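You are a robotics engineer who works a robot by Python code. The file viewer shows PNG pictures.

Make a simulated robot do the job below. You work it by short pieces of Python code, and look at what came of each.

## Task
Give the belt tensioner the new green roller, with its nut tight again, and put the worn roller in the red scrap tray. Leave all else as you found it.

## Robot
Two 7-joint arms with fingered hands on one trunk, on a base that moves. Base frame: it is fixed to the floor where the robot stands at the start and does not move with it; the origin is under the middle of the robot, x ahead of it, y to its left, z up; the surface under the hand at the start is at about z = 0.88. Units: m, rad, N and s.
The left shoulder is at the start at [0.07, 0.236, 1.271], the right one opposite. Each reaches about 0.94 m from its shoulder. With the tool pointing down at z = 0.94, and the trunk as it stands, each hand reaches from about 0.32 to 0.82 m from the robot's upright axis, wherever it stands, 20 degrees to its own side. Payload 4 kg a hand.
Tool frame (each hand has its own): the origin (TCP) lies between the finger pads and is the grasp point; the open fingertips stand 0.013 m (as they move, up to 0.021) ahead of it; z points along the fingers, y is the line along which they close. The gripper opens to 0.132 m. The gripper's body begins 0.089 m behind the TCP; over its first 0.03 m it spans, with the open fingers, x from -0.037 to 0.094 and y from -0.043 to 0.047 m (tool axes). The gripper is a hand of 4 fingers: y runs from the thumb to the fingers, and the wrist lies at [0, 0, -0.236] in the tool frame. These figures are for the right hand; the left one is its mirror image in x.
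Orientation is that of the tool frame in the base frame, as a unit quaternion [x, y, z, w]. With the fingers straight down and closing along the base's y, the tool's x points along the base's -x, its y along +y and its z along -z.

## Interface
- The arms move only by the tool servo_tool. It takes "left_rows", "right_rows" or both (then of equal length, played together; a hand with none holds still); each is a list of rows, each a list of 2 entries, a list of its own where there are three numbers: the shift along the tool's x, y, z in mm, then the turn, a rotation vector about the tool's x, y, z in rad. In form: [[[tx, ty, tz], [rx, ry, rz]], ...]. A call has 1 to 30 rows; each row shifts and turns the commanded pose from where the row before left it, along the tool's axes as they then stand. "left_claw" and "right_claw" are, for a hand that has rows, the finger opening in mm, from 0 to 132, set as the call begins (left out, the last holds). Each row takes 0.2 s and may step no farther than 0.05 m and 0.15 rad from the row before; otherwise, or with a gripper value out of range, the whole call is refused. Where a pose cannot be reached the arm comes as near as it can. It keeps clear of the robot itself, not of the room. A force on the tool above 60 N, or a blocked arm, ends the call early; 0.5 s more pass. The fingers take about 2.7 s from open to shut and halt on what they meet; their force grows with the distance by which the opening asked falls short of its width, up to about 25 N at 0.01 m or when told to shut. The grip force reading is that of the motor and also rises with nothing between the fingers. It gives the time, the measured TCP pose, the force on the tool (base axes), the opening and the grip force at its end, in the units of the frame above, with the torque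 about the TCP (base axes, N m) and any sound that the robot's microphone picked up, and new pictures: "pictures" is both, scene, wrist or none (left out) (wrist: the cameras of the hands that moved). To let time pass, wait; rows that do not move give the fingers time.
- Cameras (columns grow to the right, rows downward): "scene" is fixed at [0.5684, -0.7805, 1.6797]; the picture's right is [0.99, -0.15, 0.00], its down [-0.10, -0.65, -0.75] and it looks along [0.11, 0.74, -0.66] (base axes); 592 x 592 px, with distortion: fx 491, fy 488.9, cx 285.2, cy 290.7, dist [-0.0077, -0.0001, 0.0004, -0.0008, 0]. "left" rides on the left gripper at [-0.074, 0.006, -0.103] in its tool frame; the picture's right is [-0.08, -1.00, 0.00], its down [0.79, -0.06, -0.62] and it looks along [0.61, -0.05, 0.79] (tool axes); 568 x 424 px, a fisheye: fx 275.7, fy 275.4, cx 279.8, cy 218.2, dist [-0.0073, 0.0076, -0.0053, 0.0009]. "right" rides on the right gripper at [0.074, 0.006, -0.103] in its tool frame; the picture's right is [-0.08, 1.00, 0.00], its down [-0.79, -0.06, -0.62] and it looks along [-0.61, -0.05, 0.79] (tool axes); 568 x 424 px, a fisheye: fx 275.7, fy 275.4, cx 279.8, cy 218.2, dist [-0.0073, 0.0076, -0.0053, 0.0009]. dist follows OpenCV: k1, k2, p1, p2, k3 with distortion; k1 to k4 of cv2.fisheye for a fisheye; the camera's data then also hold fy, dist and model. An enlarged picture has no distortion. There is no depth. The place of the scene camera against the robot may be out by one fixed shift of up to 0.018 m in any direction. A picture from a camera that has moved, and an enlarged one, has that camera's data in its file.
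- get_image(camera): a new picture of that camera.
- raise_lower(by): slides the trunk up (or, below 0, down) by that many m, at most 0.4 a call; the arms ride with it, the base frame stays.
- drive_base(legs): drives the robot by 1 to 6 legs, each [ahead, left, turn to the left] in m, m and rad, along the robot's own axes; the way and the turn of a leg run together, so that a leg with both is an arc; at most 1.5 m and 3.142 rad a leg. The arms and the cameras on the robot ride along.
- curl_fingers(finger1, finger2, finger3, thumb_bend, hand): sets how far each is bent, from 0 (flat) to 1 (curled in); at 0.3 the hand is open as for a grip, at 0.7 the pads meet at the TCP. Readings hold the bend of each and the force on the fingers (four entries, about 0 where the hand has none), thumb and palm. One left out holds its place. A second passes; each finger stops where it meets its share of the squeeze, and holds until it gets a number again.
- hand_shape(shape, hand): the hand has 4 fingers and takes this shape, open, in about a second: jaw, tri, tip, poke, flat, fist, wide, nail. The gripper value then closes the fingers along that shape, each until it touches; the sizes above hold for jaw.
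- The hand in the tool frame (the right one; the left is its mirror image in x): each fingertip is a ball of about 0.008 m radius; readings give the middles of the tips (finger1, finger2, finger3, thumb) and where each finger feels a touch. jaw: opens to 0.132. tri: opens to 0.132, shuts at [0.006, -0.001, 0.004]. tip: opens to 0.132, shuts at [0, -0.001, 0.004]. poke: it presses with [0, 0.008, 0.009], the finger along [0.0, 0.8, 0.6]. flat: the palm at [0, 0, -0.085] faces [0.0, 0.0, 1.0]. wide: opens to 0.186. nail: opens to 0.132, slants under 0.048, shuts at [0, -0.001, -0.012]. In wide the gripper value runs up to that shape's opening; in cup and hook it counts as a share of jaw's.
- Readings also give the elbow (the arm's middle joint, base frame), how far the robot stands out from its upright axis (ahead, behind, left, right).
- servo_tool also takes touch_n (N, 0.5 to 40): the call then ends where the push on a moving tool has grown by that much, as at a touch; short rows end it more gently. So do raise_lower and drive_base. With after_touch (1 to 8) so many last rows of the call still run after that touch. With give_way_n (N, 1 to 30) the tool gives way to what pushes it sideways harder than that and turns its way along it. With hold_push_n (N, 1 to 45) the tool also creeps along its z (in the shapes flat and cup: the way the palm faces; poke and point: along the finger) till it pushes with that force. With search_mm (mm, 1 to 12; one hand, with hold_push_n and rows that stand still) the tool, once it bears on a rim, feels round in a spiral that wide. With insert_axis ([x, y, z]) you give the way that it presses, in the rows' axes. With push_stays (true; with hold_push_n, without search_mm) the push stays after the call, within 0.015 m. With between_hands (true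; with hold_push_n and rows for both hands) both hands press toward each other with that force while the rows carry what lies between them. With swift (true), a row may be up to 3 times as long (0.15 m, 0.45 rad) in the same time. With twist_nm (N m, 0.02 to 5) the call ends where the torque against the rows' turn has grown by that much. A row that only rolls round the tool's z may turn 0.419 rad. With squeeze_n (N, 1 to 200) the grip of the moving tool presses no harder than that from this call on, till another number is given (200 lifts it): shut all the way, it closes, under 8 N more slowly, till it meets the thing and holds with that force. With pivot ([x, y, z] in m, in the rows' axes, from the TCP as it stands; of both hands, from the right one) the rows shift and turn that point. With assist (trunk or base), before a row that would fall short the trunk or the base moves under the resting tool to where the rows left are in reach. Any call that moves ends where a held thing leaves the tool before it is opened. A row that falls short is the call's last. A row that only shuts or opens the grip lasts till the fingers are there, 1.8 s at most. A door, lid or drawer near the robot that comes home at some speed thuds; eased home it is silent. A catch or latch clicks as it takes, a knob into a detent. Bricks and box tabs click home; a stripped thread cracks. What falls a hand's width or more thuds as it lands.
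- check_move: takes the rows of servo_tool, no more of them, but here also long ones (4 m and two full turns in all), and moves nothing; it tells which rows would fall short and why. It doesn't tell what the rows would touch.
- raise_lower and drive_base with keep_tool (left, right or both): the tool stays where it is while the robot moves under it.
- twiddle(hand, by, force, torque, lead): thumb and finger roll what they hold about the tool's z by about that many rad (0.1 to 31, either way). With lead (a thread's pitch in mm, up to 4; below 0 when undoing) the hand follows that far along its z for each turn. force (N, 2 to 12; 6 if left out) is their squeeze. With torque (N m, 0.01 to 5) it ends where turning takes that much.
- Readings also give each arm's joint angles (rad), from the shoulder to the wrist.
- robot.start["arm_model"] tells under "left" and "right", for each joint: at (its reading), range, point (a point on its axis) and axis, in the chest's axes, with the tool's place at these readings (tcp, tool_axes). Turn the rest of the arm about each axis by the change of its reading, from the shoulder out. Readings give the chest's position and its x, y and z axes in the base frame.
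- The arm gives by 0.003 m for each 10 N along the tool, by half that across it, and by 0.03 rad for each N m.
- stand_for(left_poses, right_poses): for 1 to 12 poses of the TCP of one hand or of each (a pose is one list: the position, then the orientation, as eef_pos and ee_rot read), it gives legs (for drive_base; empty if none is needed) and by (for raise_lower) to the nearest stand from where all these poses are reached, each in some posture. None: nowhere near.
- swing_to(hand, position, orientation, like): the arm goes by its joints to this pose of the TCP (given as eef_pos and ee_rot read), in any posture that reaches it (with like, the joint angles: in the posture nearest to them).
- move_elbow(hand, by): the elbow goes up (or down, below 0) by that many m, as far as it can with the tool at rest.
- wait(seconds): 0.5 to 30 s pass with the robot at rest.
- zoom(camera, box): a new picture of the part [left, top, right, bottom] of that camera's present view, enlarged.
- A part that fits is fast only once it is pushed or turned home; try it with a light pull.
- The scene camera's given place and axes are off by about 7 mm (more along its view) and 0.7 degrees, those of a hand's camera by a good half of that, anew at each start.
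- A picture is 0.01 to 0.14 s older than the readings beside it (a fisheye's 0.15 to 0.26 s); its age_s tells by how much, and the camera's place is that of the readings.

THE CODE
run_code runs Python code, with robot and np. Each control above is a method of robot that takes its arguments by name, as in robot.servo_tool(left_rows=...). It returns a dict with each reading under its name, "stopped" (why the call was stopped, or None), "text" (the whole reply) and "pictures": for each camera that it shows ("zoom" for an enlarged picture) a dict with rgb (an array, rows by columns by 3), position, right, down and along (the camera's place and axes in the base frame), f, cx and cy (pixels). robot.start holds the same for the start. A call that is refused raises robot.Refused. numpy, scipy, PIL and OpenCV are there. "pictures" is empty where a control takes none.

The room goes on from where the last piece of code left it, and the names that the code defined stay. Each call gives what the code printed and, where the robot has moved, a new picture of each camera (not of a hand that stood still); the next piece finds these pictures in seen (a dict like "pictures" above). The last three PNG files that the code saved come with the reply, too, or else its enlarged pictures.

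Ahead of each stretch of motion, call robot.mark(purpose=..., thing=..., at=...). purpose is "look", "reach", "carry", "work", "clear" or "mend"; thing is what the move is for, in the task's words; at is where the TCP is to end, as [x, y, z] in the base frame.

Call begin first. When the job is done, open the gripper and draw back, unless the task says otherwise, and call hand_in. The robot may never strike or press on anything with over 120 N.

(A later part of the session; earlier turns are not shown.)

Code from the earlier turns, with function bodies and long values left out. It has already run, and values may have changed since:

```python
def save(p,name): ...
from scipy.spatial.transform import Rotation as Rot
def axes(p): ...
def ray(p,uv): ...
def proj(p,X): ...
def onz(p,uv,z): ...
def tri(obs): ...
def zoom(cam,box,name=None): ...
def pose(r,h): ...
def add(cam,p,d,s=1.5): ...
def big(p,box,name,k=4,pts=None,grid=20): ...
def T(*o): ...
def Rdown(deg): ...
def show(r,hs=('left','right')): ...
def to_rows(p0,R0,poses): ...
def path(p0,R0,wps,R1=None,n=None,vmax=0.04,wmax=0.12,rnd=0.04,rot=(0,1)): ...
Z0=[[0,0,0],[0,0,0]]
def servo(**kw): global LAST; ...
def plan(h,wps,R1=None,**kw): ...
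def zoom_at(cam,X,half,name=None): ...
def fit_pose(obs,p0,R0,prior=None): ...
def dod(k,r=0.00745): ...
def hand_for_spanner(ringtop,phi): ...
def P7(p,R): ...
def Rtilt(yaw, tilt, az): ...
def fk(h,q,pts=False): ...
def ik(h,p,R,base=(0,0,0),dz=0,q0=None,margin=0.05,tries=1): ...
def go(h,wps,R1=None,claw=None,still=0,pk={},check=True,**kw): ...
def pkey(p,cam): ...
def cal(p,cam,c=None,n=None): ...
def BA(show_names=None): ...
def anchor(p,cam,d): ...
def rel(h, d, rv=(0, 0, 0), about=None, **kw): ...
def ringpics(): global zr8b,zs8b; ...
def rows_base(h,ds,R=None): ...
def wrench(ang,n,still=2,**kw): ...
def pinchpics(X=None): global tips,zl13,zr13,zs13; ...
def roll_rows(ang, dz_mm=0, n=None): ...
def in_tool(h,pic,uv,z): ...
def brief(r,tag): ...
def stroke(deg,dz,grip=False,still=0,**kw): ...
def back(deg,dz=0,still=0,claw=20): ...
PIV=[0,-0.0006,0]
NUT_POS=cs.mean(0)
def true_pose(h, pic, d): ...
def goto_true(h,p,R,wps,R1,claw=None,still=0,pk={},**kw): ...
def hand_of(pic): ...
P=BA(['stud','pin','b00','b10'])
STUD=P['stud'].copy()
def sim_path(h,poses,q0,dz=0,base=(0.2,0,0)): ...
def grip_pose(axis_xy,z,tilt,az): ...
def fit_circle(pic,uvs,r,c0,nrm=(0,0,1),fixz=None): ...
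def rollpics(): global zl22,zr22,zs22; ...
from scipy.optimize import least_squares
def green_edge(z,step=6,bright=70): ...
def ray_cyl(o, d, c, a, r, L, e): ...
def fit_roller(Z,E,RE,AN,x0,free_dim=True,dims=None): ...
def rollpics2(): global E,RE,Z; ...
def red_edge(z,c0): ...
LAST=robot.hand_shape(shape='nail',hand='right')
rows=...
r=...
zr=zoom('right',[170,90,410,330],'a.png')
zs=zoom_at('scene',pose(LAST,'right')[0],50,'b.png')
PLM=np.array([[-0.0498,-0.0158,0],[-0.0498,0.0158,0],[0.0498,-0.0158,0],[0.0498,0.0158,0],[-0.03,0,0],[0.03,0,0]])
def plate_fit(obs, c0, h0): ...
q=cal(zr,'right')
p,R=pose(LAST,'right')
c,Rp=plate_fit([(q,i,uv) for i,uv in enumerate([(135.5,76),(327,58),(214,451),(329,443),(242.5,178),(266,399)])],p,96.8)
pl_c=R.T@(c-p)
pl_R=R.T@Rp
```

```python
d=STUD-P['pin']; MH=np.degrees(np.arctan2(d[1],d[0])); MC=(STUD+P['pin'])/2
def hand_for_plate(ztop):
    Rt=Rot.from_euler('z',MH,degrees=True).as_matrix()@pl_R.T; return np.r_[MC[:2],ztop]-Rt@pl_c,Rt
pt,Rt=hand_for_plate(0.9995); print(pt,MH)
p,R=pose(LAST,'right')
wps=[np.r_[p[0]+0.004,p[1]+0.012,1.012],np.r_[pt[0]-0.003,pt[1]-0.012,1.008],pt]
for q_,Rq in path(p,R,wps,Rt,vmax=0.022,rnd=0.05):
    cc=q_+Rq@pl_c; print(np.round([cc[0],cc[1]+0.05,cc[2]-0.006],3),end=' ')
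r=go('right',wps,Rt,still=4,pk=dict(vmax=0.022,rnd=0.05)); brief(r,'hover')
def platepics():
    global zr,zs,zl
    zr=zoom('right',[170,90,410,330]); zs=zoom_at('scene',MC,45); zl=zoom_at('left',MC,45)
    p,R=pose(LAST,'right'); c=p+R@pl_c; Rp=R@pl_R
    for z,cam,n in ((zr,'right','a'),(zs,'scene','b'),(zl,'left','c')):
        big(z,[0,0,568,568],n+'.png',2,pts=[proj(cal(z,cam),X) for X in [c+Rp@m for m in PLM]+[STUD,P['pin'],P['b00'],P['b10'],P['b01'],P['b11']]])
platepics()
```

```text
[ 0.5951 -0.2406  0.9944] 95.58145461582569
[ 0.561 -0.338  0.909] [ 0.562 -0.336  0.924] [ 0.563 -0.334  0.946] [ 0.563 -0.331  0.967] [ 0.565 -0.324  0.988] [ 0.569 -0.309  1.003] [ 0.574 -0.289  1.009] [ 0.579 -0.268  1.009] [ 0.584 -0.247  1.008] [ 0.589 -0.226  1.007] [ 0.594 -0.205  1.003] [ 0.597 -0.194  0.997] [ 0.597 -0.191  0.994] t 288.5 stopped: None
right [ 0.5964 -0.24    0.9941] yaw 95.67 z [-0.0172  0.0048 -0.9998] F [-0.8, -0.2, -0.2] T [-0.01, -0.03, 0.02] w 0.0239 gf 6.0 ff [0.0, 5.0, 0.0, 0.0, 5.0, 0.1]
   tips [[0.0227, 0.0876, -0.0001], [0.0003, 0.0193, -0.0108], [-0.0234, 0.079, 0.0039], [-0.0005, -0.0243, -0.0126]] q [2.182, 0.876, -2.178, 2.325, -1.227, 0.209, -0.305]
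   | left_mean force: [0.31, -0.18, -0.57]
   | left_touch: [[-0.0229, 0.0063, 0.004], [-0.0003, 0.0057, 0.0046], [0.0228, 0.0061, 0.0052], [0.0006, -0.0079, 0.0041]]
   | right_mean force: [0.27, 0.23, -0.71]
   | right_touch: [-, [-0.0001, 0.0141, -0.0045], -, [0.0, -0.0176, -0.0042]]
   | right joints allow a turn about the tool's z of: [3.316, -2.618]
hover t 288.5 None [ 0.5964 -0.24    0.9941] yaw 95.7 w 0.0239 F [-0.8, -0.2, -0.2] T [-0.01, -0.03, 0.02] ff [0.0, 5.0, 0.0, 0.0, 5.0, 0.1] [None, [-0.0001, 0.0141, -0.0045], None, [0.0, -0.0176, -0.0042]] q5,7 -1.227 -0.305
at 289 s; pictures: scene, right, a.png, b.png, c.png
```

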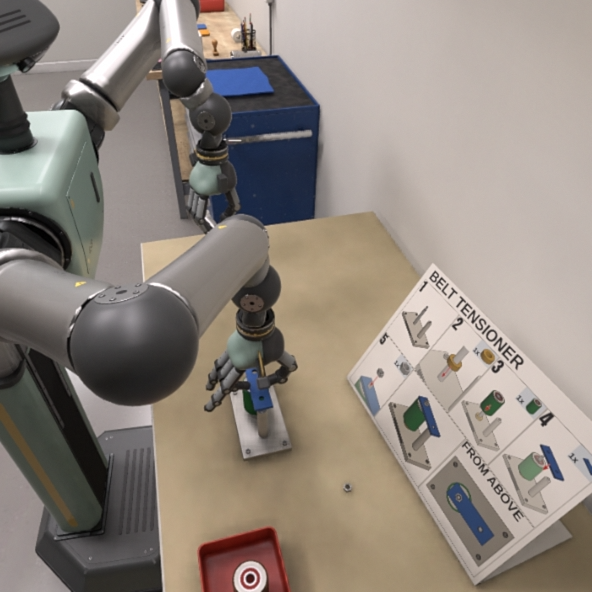

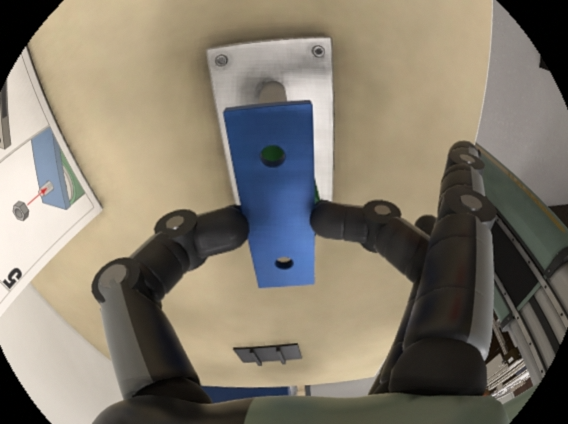

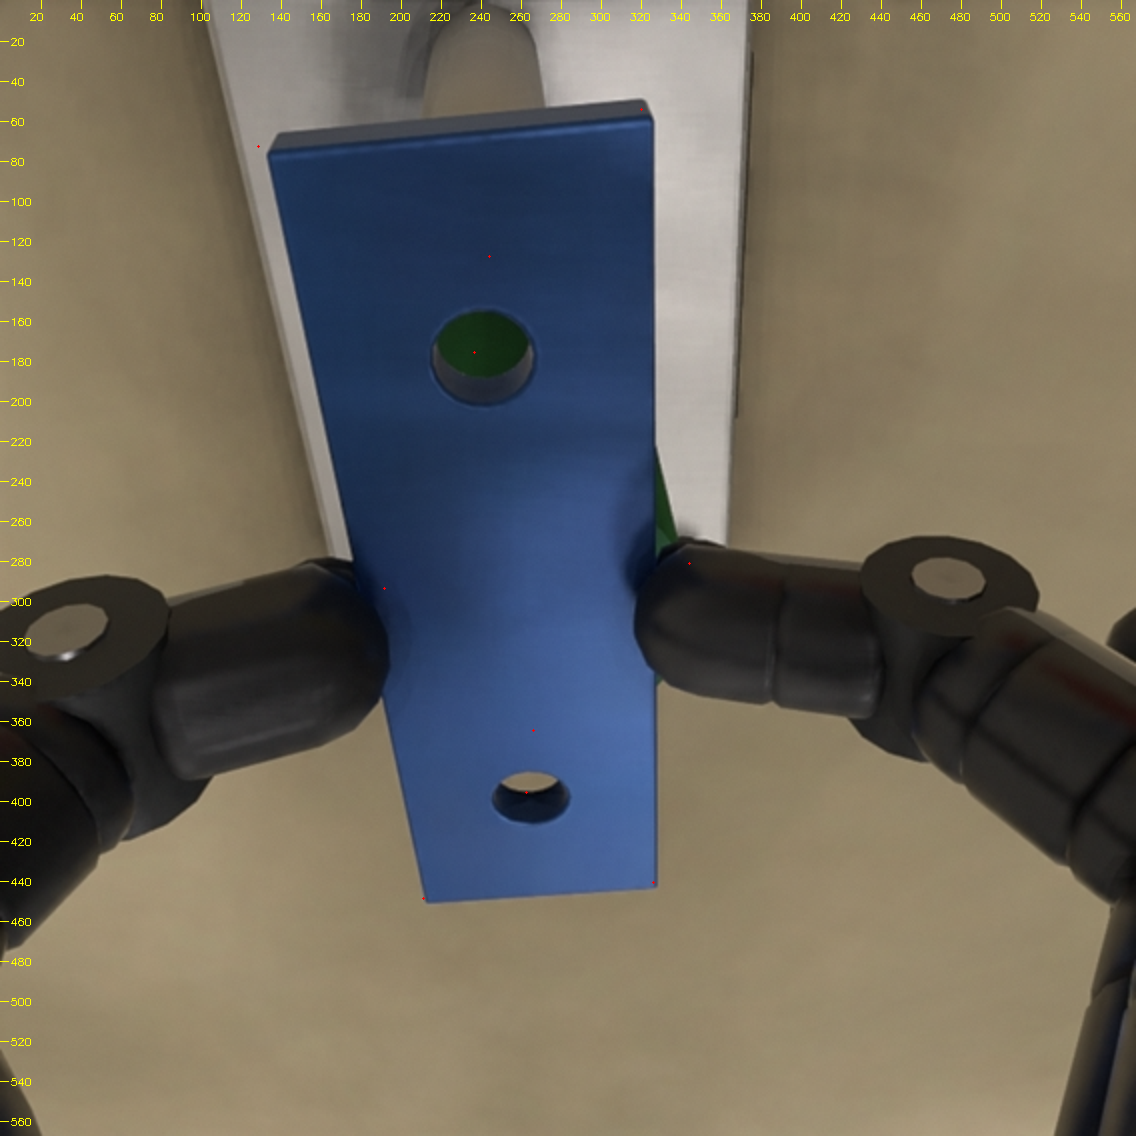

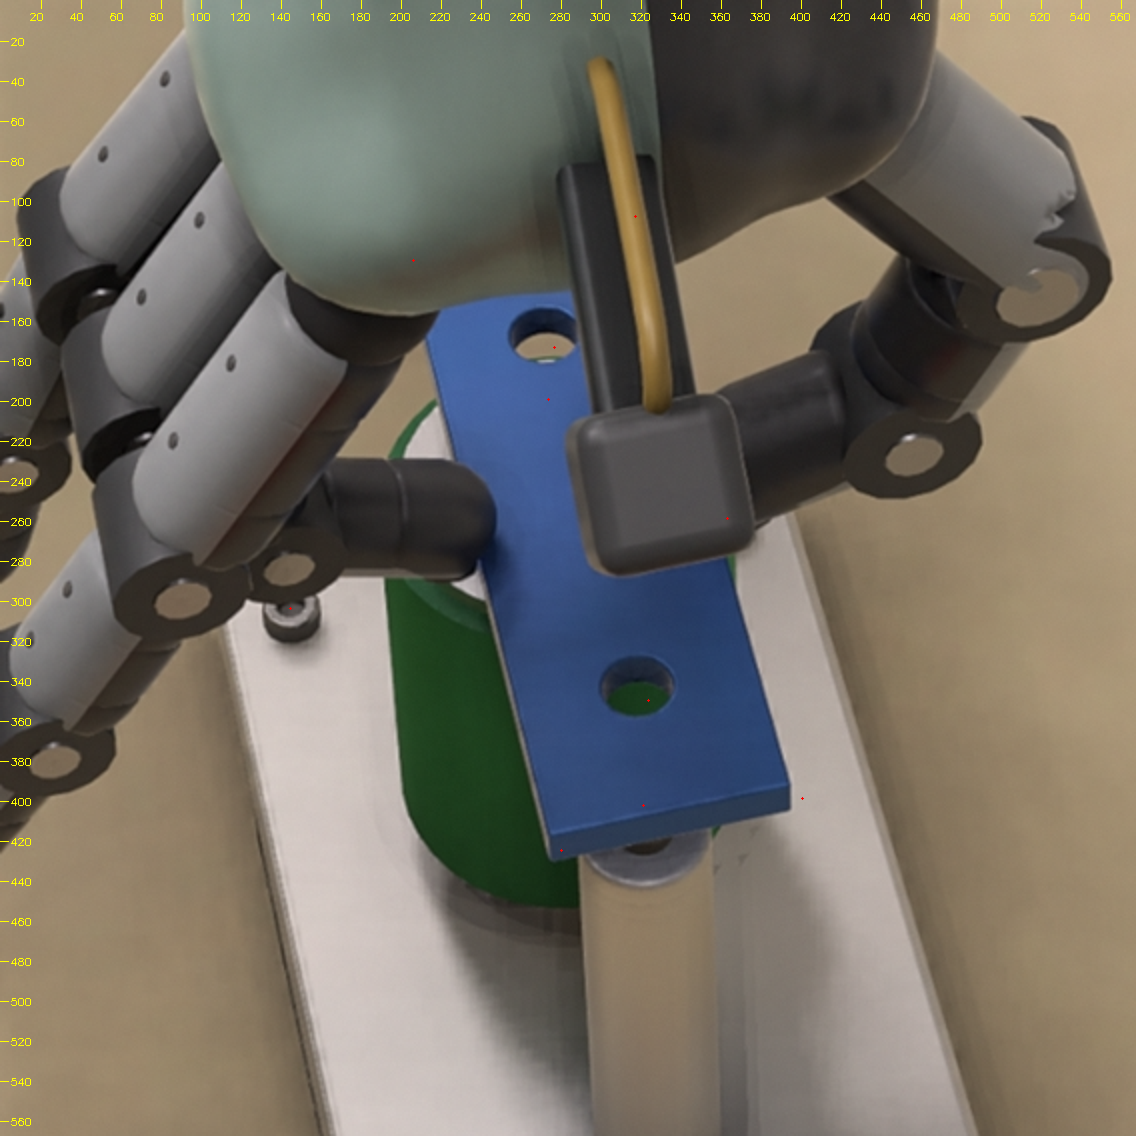

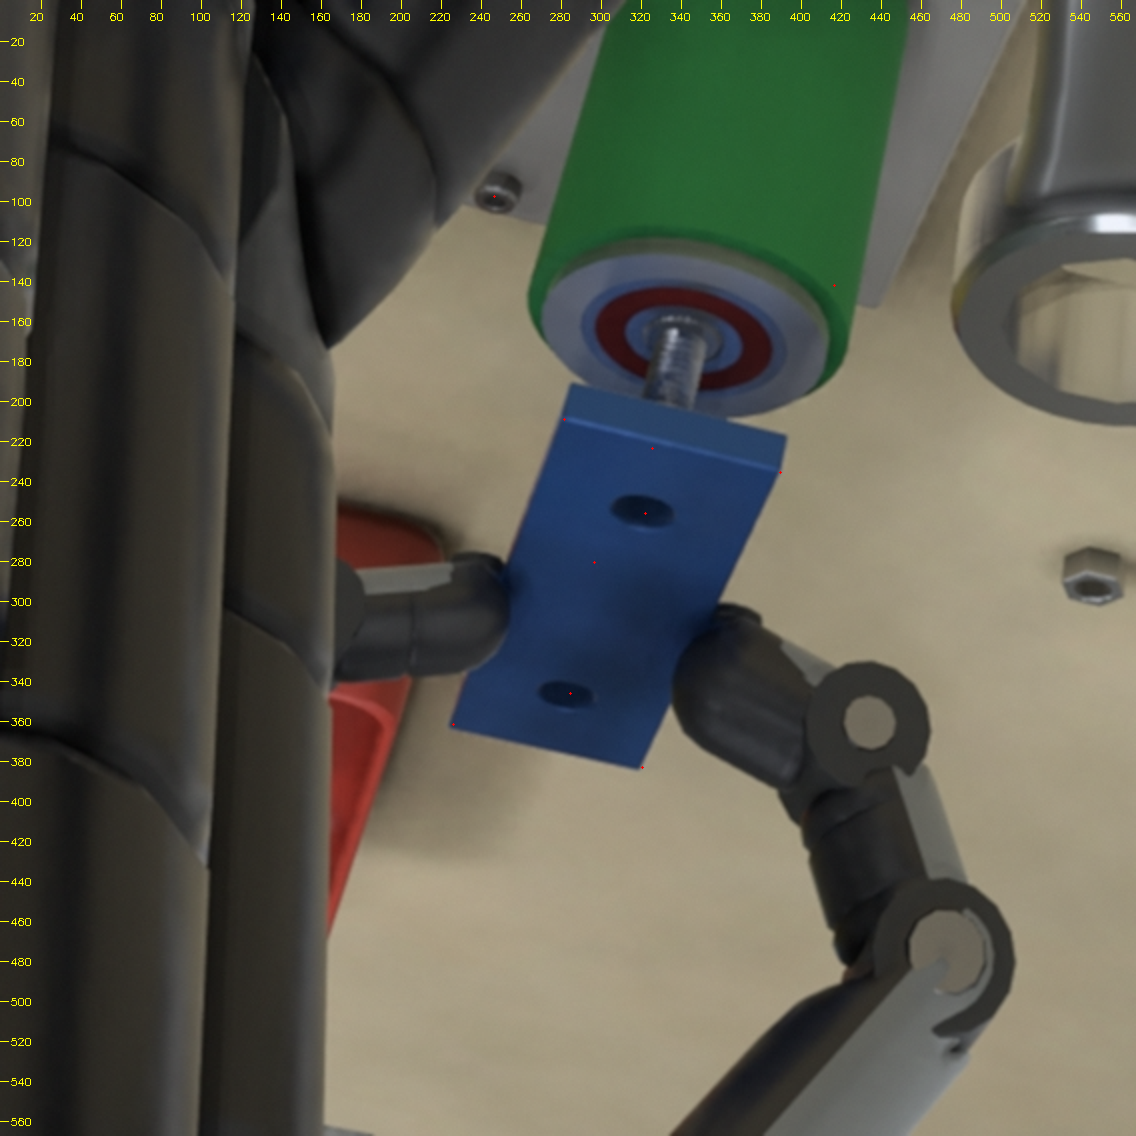

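```python
zr2=zoom('right',[140,25,410,295]); big(zr2,[130,0,450,568],'a.png',2,pts=[proj(cal(zr2,'right'),P[k]) for k in('b00','b10')])
big(zr2,[140,30,420,110],'b.png',4,pts=[proj(cal(zr2,'right'),P[k]) for k in('b00','b10')])
P['sh']=np.r_[STUD[:2],0.9704]
qs=anchor(zs,'scene',{'b01':(145,304)}); ql=anchor(zl,'left',{'b00':(246.5,97.5),'sh':(340,166.5)})
obs=[(qs,0,(394.5,391)),(qs,1,(274.5,416)),(qs,4,(318.5,342)),(qs,5,(272.5,167)),(ql,3,(281.5,208.5)),(ql,2,(389.5,235)),(ql,1,(224.5,363)),(ql,0,(319.5,383.5)),(ql,5,(321.5,255)),(ql,4,(282.5,346.5))]
p,R=pose(LAST,'right')
c,Rp=plate_fit(obs,p,95.6); print('stud hole off',(c+Rp@PLM[5]-STUD)*1e3,'pin hole off',(c+Rp@PLM[4]-P['pin'])*1e3)
```

```text
anchor [-0.     -0.      0.      0.0002 -0.0001  0.    ] [-0. -0.]
anchor [-0.0002  0.0004 -0.0002 -0.0003  0.0001  0.0006] [ 0.6 -1.2 -0.6  1.2]
centre [ 0.5977 -0.2392  1.0007] heading 95.45 pitch(+y end up) -0.02 roll(-x side up) 0.14 res 0.1mm [ 2.9  0.7  2.1  0.1  2.6 -1.1  3.1 -2.6 -2.4 -1.   0.5 -1.5 -3.6 -1.7 -3.8  0.1 -0.9  0.9  0.2 -0.7]
stud hole off [ 0.489   2.2325 11.8542] pin hole off [ 0.3505  2.2406 23.8859]
at 289 s; pictures: a.png, b.png
```

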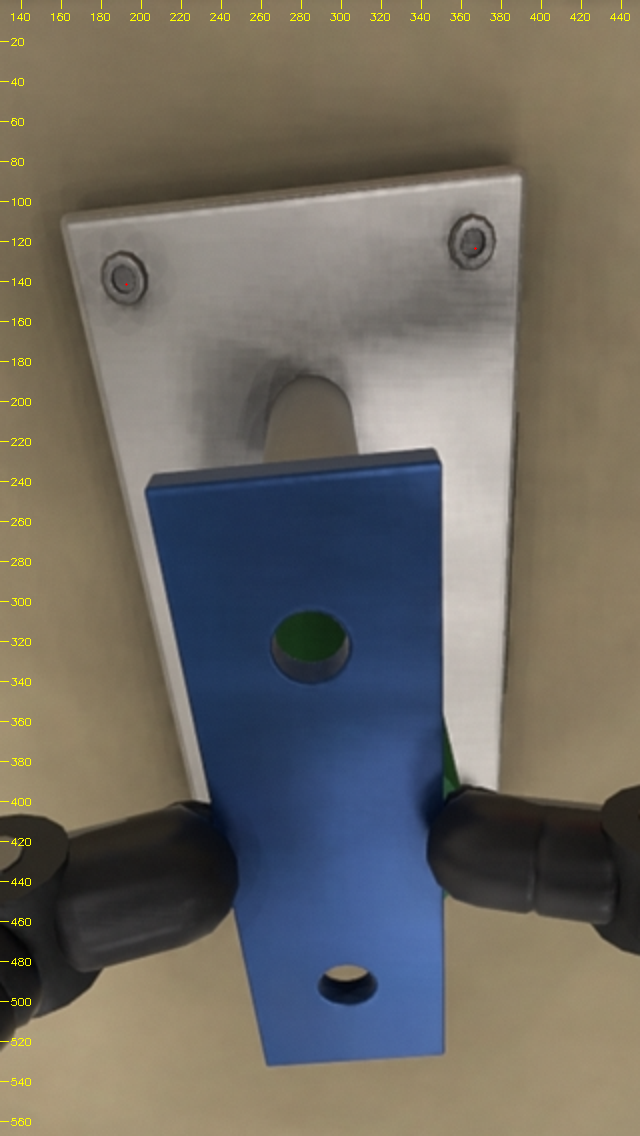

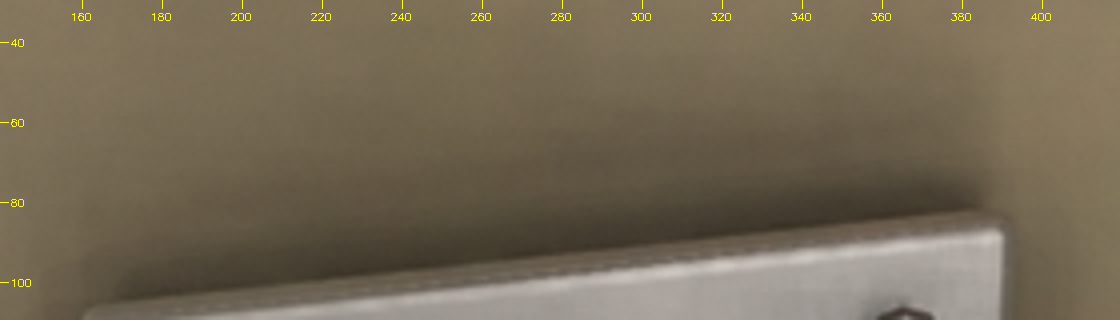

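```python
qr=anchor(zr2,'right',{'b00':(365.5,120),'b10':(191.7,138.3)})
obr=[(qr,i,uv) for i,uv in enumerate([(202.5,243.5),(350,230),(263,532),(351.5,526),(285,322.7),(303.3,492)])]
c1,Rp1=plate_fit(obr,p,95.6); print('stud hole off',(c1+Rp1@PLM[5]-STUD)*1e3,'pin hole off',(c1+Rp1@PLM[4]-P['pin'])*1e3)
c,Rp=plate_fit(obr+obs,p,95.6); print('stud hole off',(c+Rp@PLM[5]-STUD)*1e3,'pin hole off',(c+Rp@PLM[4]-P['pin'])*1e3)
```

```text
anchor [ 0.0003  0.0007  0.0002 -0.0012  0.0003  0.0003] [ 0.7  0.4 -0.5  0.2]
centre [ 0.5975 -0.2396  0.9999] heading 95.52 pitch(+y end up) 0.30 roll(-x side up) -0.05 res 0.1mm [-0.2  0.3  0.3 -0.1  0.4  0.5 -0.1  0.7  0.   0.1 -0.6 -1.4]
stud hole off [ 0.297   1.7781 11.2454] pin hole off [ 0.2262  1.7935 22.9357]
centre [ 0.5976 -0.2396  1.0005] heading 95.44 pitch(+y end up) -0.13 roll(-x side up) 0.13 res 0.1mm [-3.1  3.8  0.9  4.  -1.2  1.6 -1.4  2.7 -1.2  4.5 -2.   1.1  3.2  5.2  2.4  4.7  2.9  3.6  3.5  2.3 -3.2 -1.5 -0.7 -2.1 -4.7 -0.9 -5.2  0.8 -2.   0.6 -1.
 -0.3]
stud hole off [ 0.4723  1.7965 11.6135] pin hole off [ 0.3258  1.804  23.7521]
at 289 s; pictures: none, as the robot has not moved
```

```python
ds=[(-0.15,-0.8,-0.5),(-0.2,-1.1,-1),(0,0,-1.5),(0,0,-2),(0,0,-2),(0,0,-2.5),(0,0,-2.5),(0,0,-2.5),(0,0,-2.5),(0,0,-2),(0,0,-1.5),(0,0,-1.5),(0,0,-1),(0,0,-1),(0,0,-1),(0,0,-0.7)]
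print(np.sum(ds,0))
r=servo(right_rows=rows_base('right',ds)+[Z0]*4,touch_n=2.5); brief(r,'down'); print(r.get('right_mean force'),r['right_fingertips'])
platepics()
```

```text
[ -0.35  -1.9  -25.7 ]
down t 291.6 stopped in row 13 (right hand): the force on the tool changed by as much as was asked; the commanded pose now lies on the row's line, as far along as the tool got [ 0.5954 -0.2418  0.9735] yaw 95.7 w 0.0238 F [0.1, 0.5, -2.1] T [0.02, 0.04, 0.0] ff [0.0, 5.1, 0.1, 0.0, 5.5, 0.0] [None, [0.0, 0.0136, -0.0025], None, [-0.0004, -0.0181, -0.0034]] q5,7 -1.19 -0.319 
None [[0.0227, 0.0876, -0.0001], [0.0003, 0.0193, -0.0108], [-0.0234, 0.079, 0.0039], [-0.0005, -0.0243, -0.0126]]
at 292 s; pictures: scene, right, a.png, b.png, c.png
```

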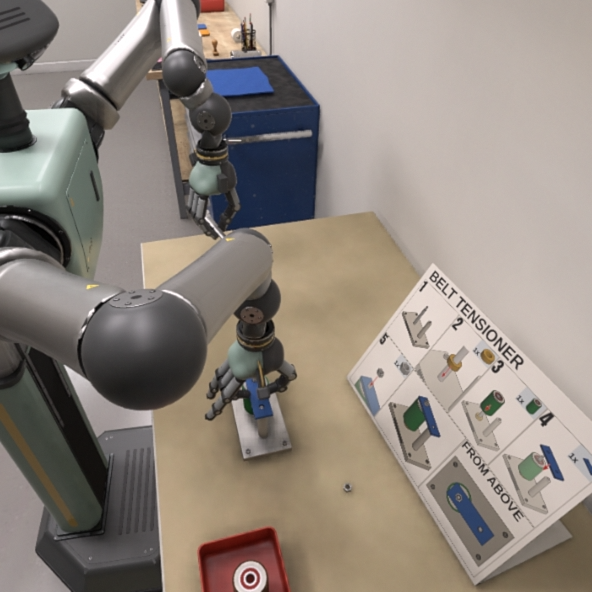

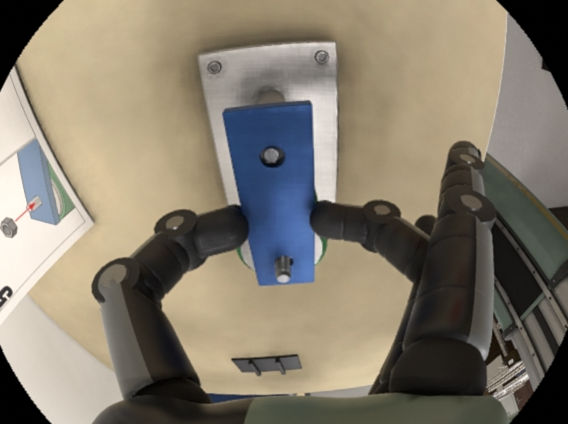

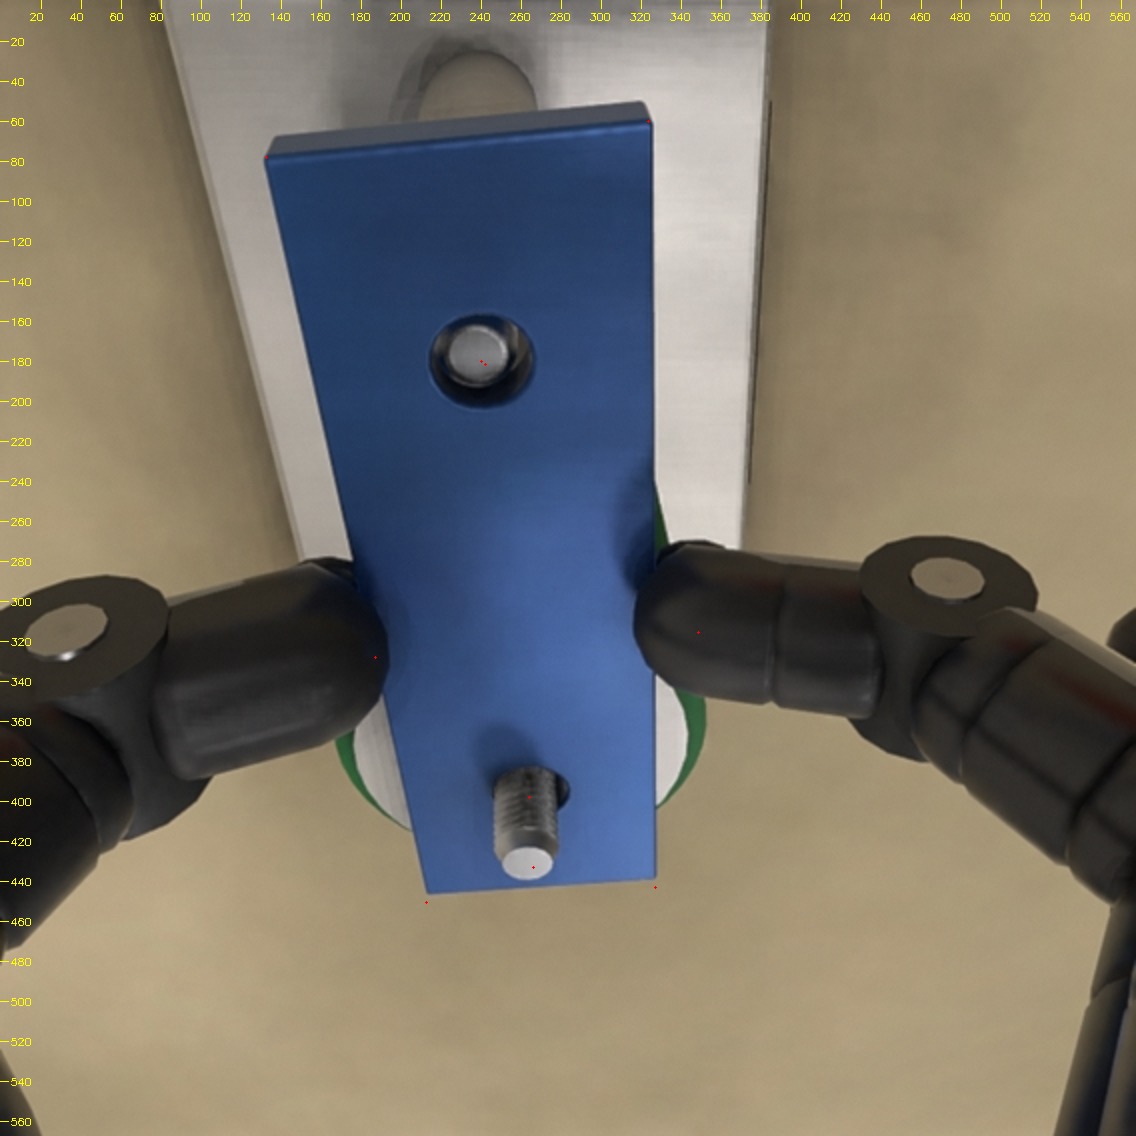

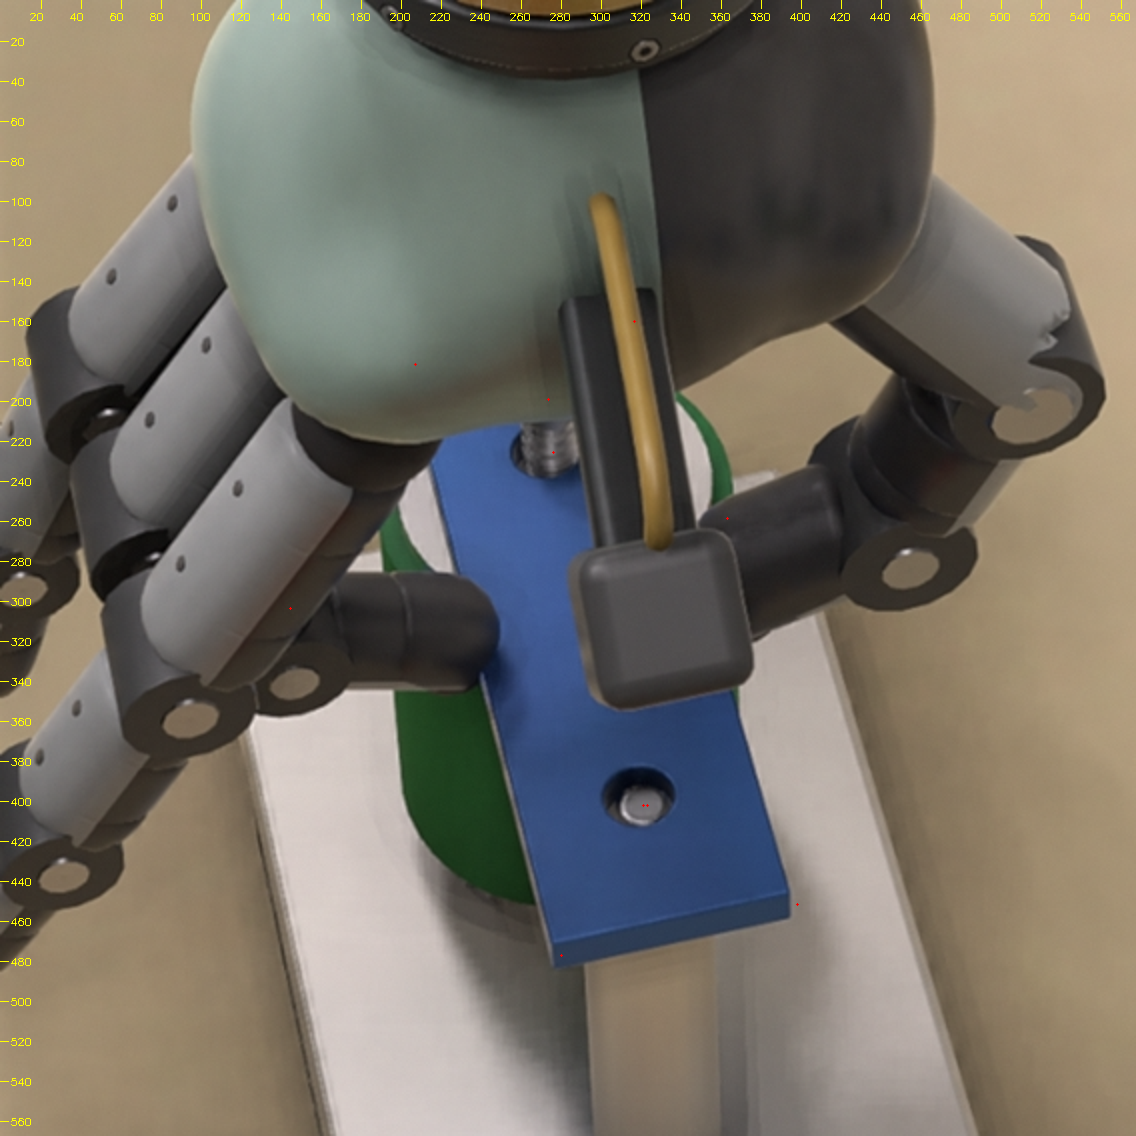

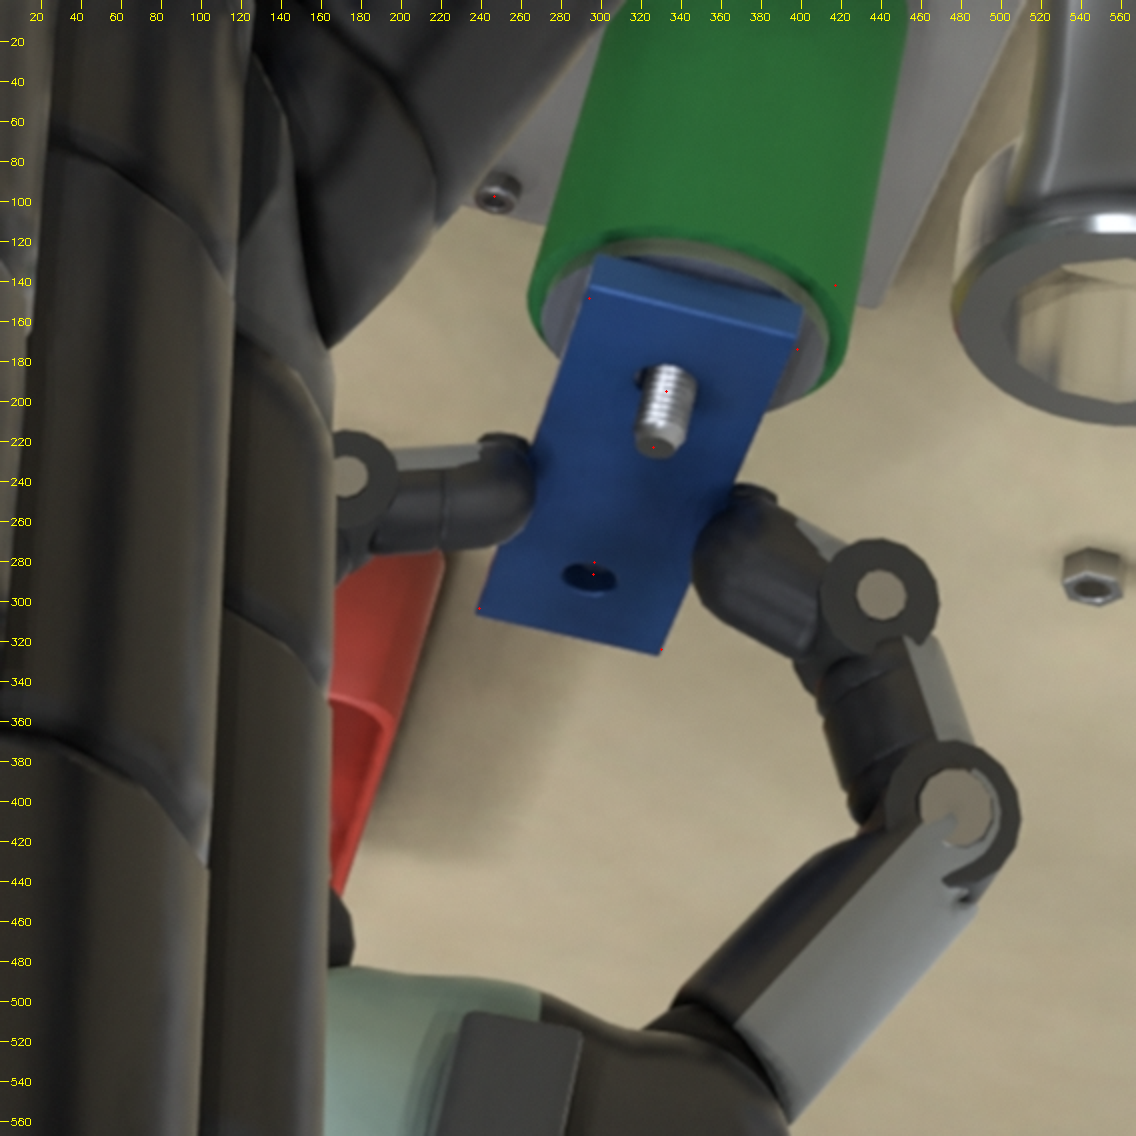

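```python
qs=cal(zs,'scene'); ql=anchor(zl,'left',{'b00':(246.5,97.5),'stud':(327.5,223)})
obs=[(qs,0,(394.5,445)),(qs,1,(276,471)),(qs,4,(319.3,397.3)),(ql,3,(293.5,142)),(ql,2,(398.5,168)),(ql,1,(237.5,306)),(ql,0,(329,327)),(ql,4,(294,288))]
p,R=pose(LAST,'right')
c,Rp=plate_fit(obs,p,95.6); print('stud hole off',(c+Rp@PLM[5]-STUD)*1e3,'pin hole off',(c+Rp@PLM[4]-P['pin'])*1e3)
qr=anchor(zr,'right',{'pin':(238.5,177),'stud':(263.5,431)})
obr=[(qr,i,uv) for i,uv in enumerate([(132,78.5),(326,60),(213,446),(328,438),(240.8,179.5)])]
c1,Rp1=plate_fit(obr,p,95.6); print('stud hole off',(c1+Rp1@PLM[5]-STUD)*1e3,'pin hole off',(c1+Rp1@PLM[4]-P['pin'])*1e3)
```

```text
anchor [-0.0003  0.     -0.     -0.0001  0.0002  0.0004] [ 0.8 -0.1 -0.8  0.1]
centre [ 0.5967 -0.2417  0.9788] heading 95.82 pitch(+y end up) -1.43 roll(-x side up) -0.05 res 0.1mm [ 0.7  0.3  1.1 -0.5  0.3 -0.6  1.7  0.2 -2.3 -0.  -1.2  0.1 -1.6 -0.2  1.2 -0.8]
stud hole off [ -0.6141  -0.3175 -10.8479] pin hole off [-0.3714 -0.2532  2.652 ]
anchor [ 0.0006  0.0006  0.0005 -0.0004  0.0005  0.    ] [ 0.2  0.5  0.  -0.3]
centre [ 0.5967 -0.2422  0.9787] heading 95.81 pitch(+y end up) -1.31 roll(-x side up) -0.11 res 0.1mm [ 0.2 -0.5 -0.2 -0.5  1.2 -0.  -1.2  0.1  0.1  1.1]
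stud hole off [ -0.651   -0.8008 -10.7944] pin hole off [-0.4119 -0.7398  2.5794]
at 292 s; pictures: none, as the robot has not moved
```

```python
ds=[(0.3,0.3,0),(0.25,0.25,-0.4),(0,0,-0.6),(0,0,-0.6),(0,0,-0.6),(0,0,-0.6),(0,0,-0.5)]
r=servo(right_rows=rows_base('right',ds)+[Z0]*3,touch_n=4); brief(r,'home'); print(r.get('right_mean force'))
zl=zoom_at('left',MC,45); ql=cal(zl,'left')
Rm=Rot.from_euler('z',MH,degrees=True).as_matrix()
big(zl,[200,100,440,360],'c.png',4,pts=[proj(ql,np.r_[MC[:2],0.977]+Rm@m) for m in PLM])
zr=zoom('right',[170,90,410,330],'a.png')
```

```text
home t 293.8 None [ 0.5953 -0.2412  0.9718] yaw 95.7 w 0.0241 F [-0.8, -1.0, 2.2] T [0.03, 0.02, 0.03] ff [0.0, 6.1, 0.0, 0.0, 6.0, 0.1] [None, [0.0006, 0.0143, -0.0036], None, [0.0007, -0.0184, -0.0041]] q5,7 -1.187 -0.316 
[0.17, -0.66, 1.52]
at 294 s; pictures: scene, c.png, a.png
```

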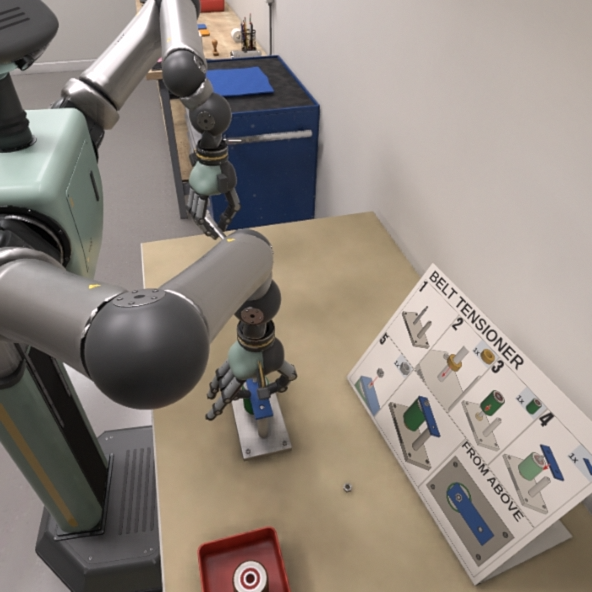

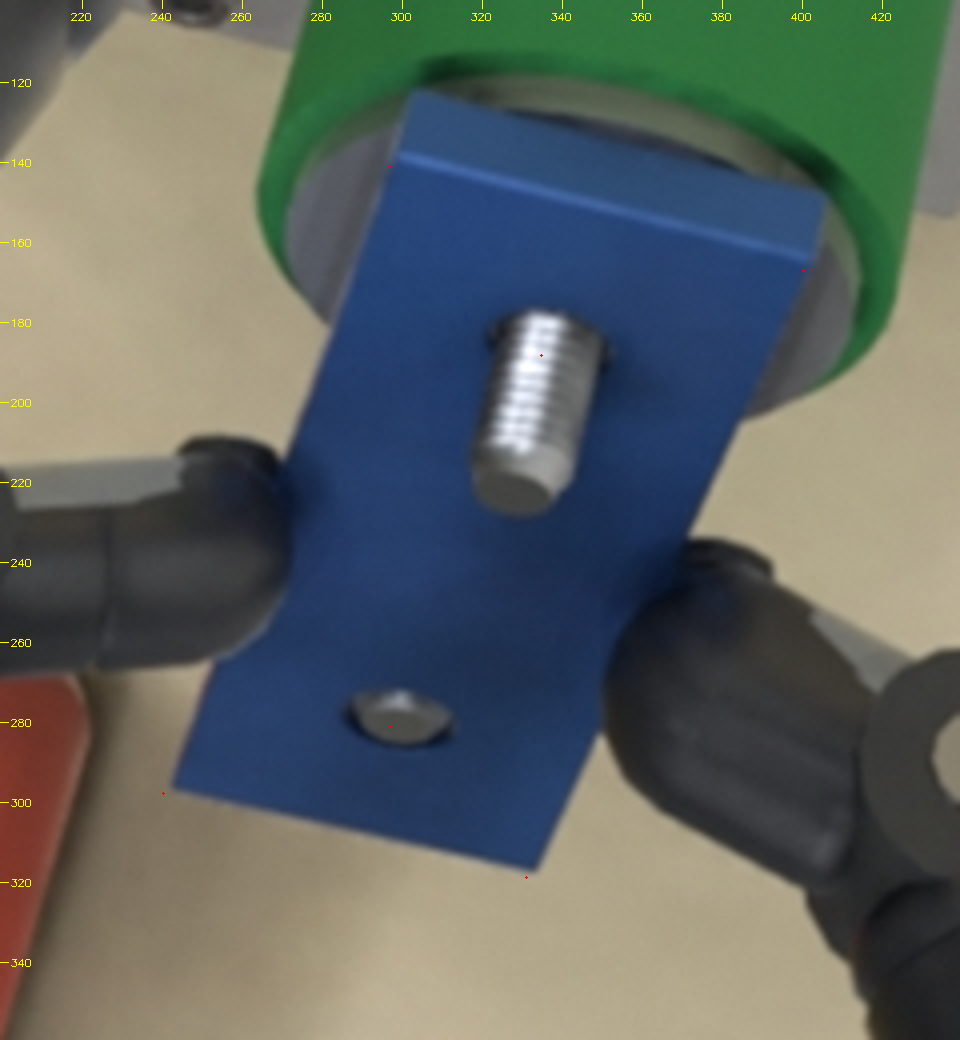

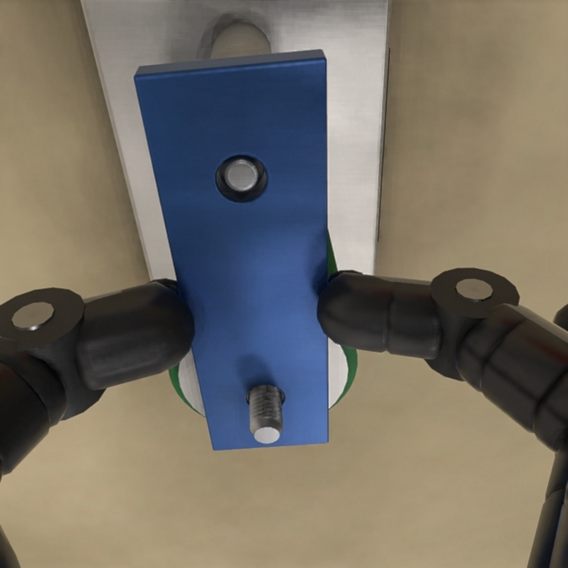

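```python
print(PIV)
p,R=pose(LAST,'right')
robot.mark(purpose='clear',thing='blue plate of the tensioner',at=[float(p[0]),float(p[1]),1.0])
r=servo(right_rows=[Z0],right_claw=44); brief(r,'open'); print(r['right_fingertips'])
p,R=pose(LAST,'right')
wps=[p+[0.004,-0.004,0.04],np.r_[NUT_POS[0]-0.006,NUT_POS[1]+0.008,1.008],np.r_[NUT_POS[:2],0.905]]
pp=path(p,R,wps,Rdown(66),vmax=0.03,rot=(0.1,0.7),rnd=0.05)
tips=np.array(r['right_fingertips'])
def dplate(X):
    l=Rm.T@(X-np.r_[MC[:2],0.974]); q=np.abs(l)-[0.05,0.016,0.003]; 
    return min(np.linalg.norm(np.maximum(q,0)),np.linalg.norm(X-STUD)-0.004, np.hypot(np.linalg.norm(X[:2]-P['pin'][:2]),max(0,X[2]-0.97))-0.009)-0.008
for q,Rq in pp: 
    X=q+tips@Rq.T; print(np.round(q,3),np.round([dplate(x) for x in X],3))
print(robot.check_move(right_rows=to_rows(p,R,pp))['text'])
```

```text
[0, -0.0006, 0]
open t 295.5 None [ 0.5953 -0.241   0.9713] yaw 95.7 w 0.0418 F [0.2, 0.1, 0.2] T [0.04, 0.05, -0.02] ff [0.1, 0.0, 0.0, 0.0, 0.1, 0.1] None q5,7 -1.185 -0.316 
[[0.0227, 0.1026, -0.0117], [0.0001, 0.0301, -0.0116], [-0.0228, 0.0998, -0.01], [-0.0004, -0.032, -0.0125]]
[ 0.596 -0.242  0.979] [0.081 0.013 0.078 0.013]
[ 0.6   -0.246  0.997] [0.082 0.026 0.079 0.029]
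[ 0.617 -0.265  1.009] [0.075 0.036 0.07  0.047]
[ 0.636 -0.285  1.01 ] [0.064 0.037 0.055 0.06 ]
[ 0.655 -0.306  1.01 ] [0.054 0.039 0.042 0.076]
[ 0.674 -0.327  1.009] [0.051 0.052 0.035 0.099]
[ 0.692 -0.347  1.009] [0.056 0.072 0.035 0.124]
[ 0.71  -0.367  1.002] [0.062 0.092 0.033 0.148]
[ 0.723 -0.381  0.982] [0.065 0.104 0.033 0.163]
[ 0.727 -0.386  0.955] [0.068 0.11  0.037 0.169]
[ 0.729 -0.389  0.927] [0.077 0.117 0.05  0.174]
[ 0.73  -0.39   0.911] [0.084 0.123 0.057 0.179]
[ 0.73  -0.39   0.905] [0.085 0.126 0.058 0.181]
every row is in reach
right fingertips at the last pose, as now bent (base frame): [[0.627, -0.371, 0.916], [0.703, -0.38, 0.915], [0.648, -0.33, 0.914], [0.759, -0.405, 0.917]]
at 296 s; pictures: scene, right
```

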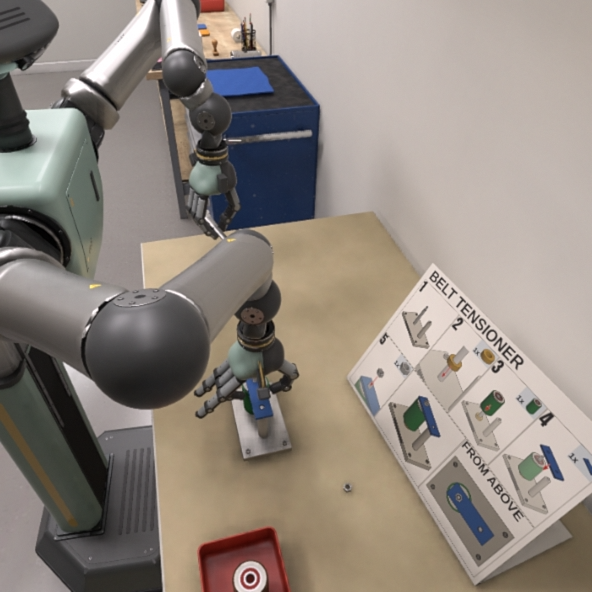

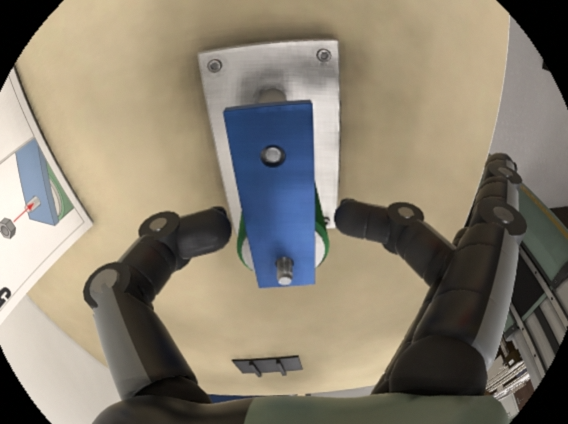

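```python
wps=[p+[0.004,-0.004,0.04],np.r_[NUT_POS[0]-0.006,NUT_POS[1]+0.008,1.008],np.r_[NUT_POS[:2],0.912]]
robot.mark(purpose='reach',thing='nut',at=[float(NUT_POS[0]),float(NUT_POS[1]),0.877])
r=go('right',wps,Rdown(66),still=4,pk=dict(vmax=0.03,rot=(0.1,0.7),rnd=0.05)); brief(r,'over nut')
N0=np.r_[NUT_POS[:2],0.8864]
zr=zoom_at('right',N0,32); zs=zoom_at('scene',N0,16); 
hexp=[N0+0.0075*np.array([np.cos(a_),np.sin(a_),0]) for a_ in np.radians(6+60*np.arange(6))]+[N0]
big(zr,[100,100,468,468],'a.png',3,pts=[proj(cal(zr,'right'),X) for X in hexp]); big(zs,[100,100,490,490],'b.png',2,pts=[proj(cal(zs,'scene'),X) for X in hexp])
```

```text
t 299.1 stopped: None
right [ 0.7301 -0.3926  0.9116] yaw 65.92 z [-0.0034 -0.0022 -1.    ] F [0.5, 0.2, -0.5] T [0.03, 0.0, 0.02] w 0.042 gf 0.1 ff [0.0, 0.0, 0.0, 0.0, 0.0, 0.0]
   tips [[0.0227, 0.1026, -0.0117], [0.0001, 0.0301, -0.0116], [-0.0226, 0.1034, -0.0118], [-0.0004, -0.032, -0.0125]] q [1.892, 0.955, -2.206, 1.651, -1.189, 0.15, -0.485]
   | left_mean force: [-0.04, -0.25, -0.96]
   | left_touch: [[-0.0234, 0.0065, 0.0041], [0.0, 0.006, 0.0045], [0.0238, 0.005, 0.0042], [0.0004, -0.0083, 0.0032]]
   | right_mean force: [-0.06, 0.11, 0.01]
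   | right joints allow a turn about the tool's z of: [3.491, -2.618]
over nut t 299.1 None [ 0.7301 -0.3926  0.9116] yaw 65.9 w 0.042 F [0.5, 0.2, -0.5] T [0.03, 0.0, 0.02] ff [0.0, 0.0, 0.0, 0.0, 0.0, 0.0] None q5,7 -1.189 -0.485
at 299 s; pictures: scene, right, a.png, b.png
```

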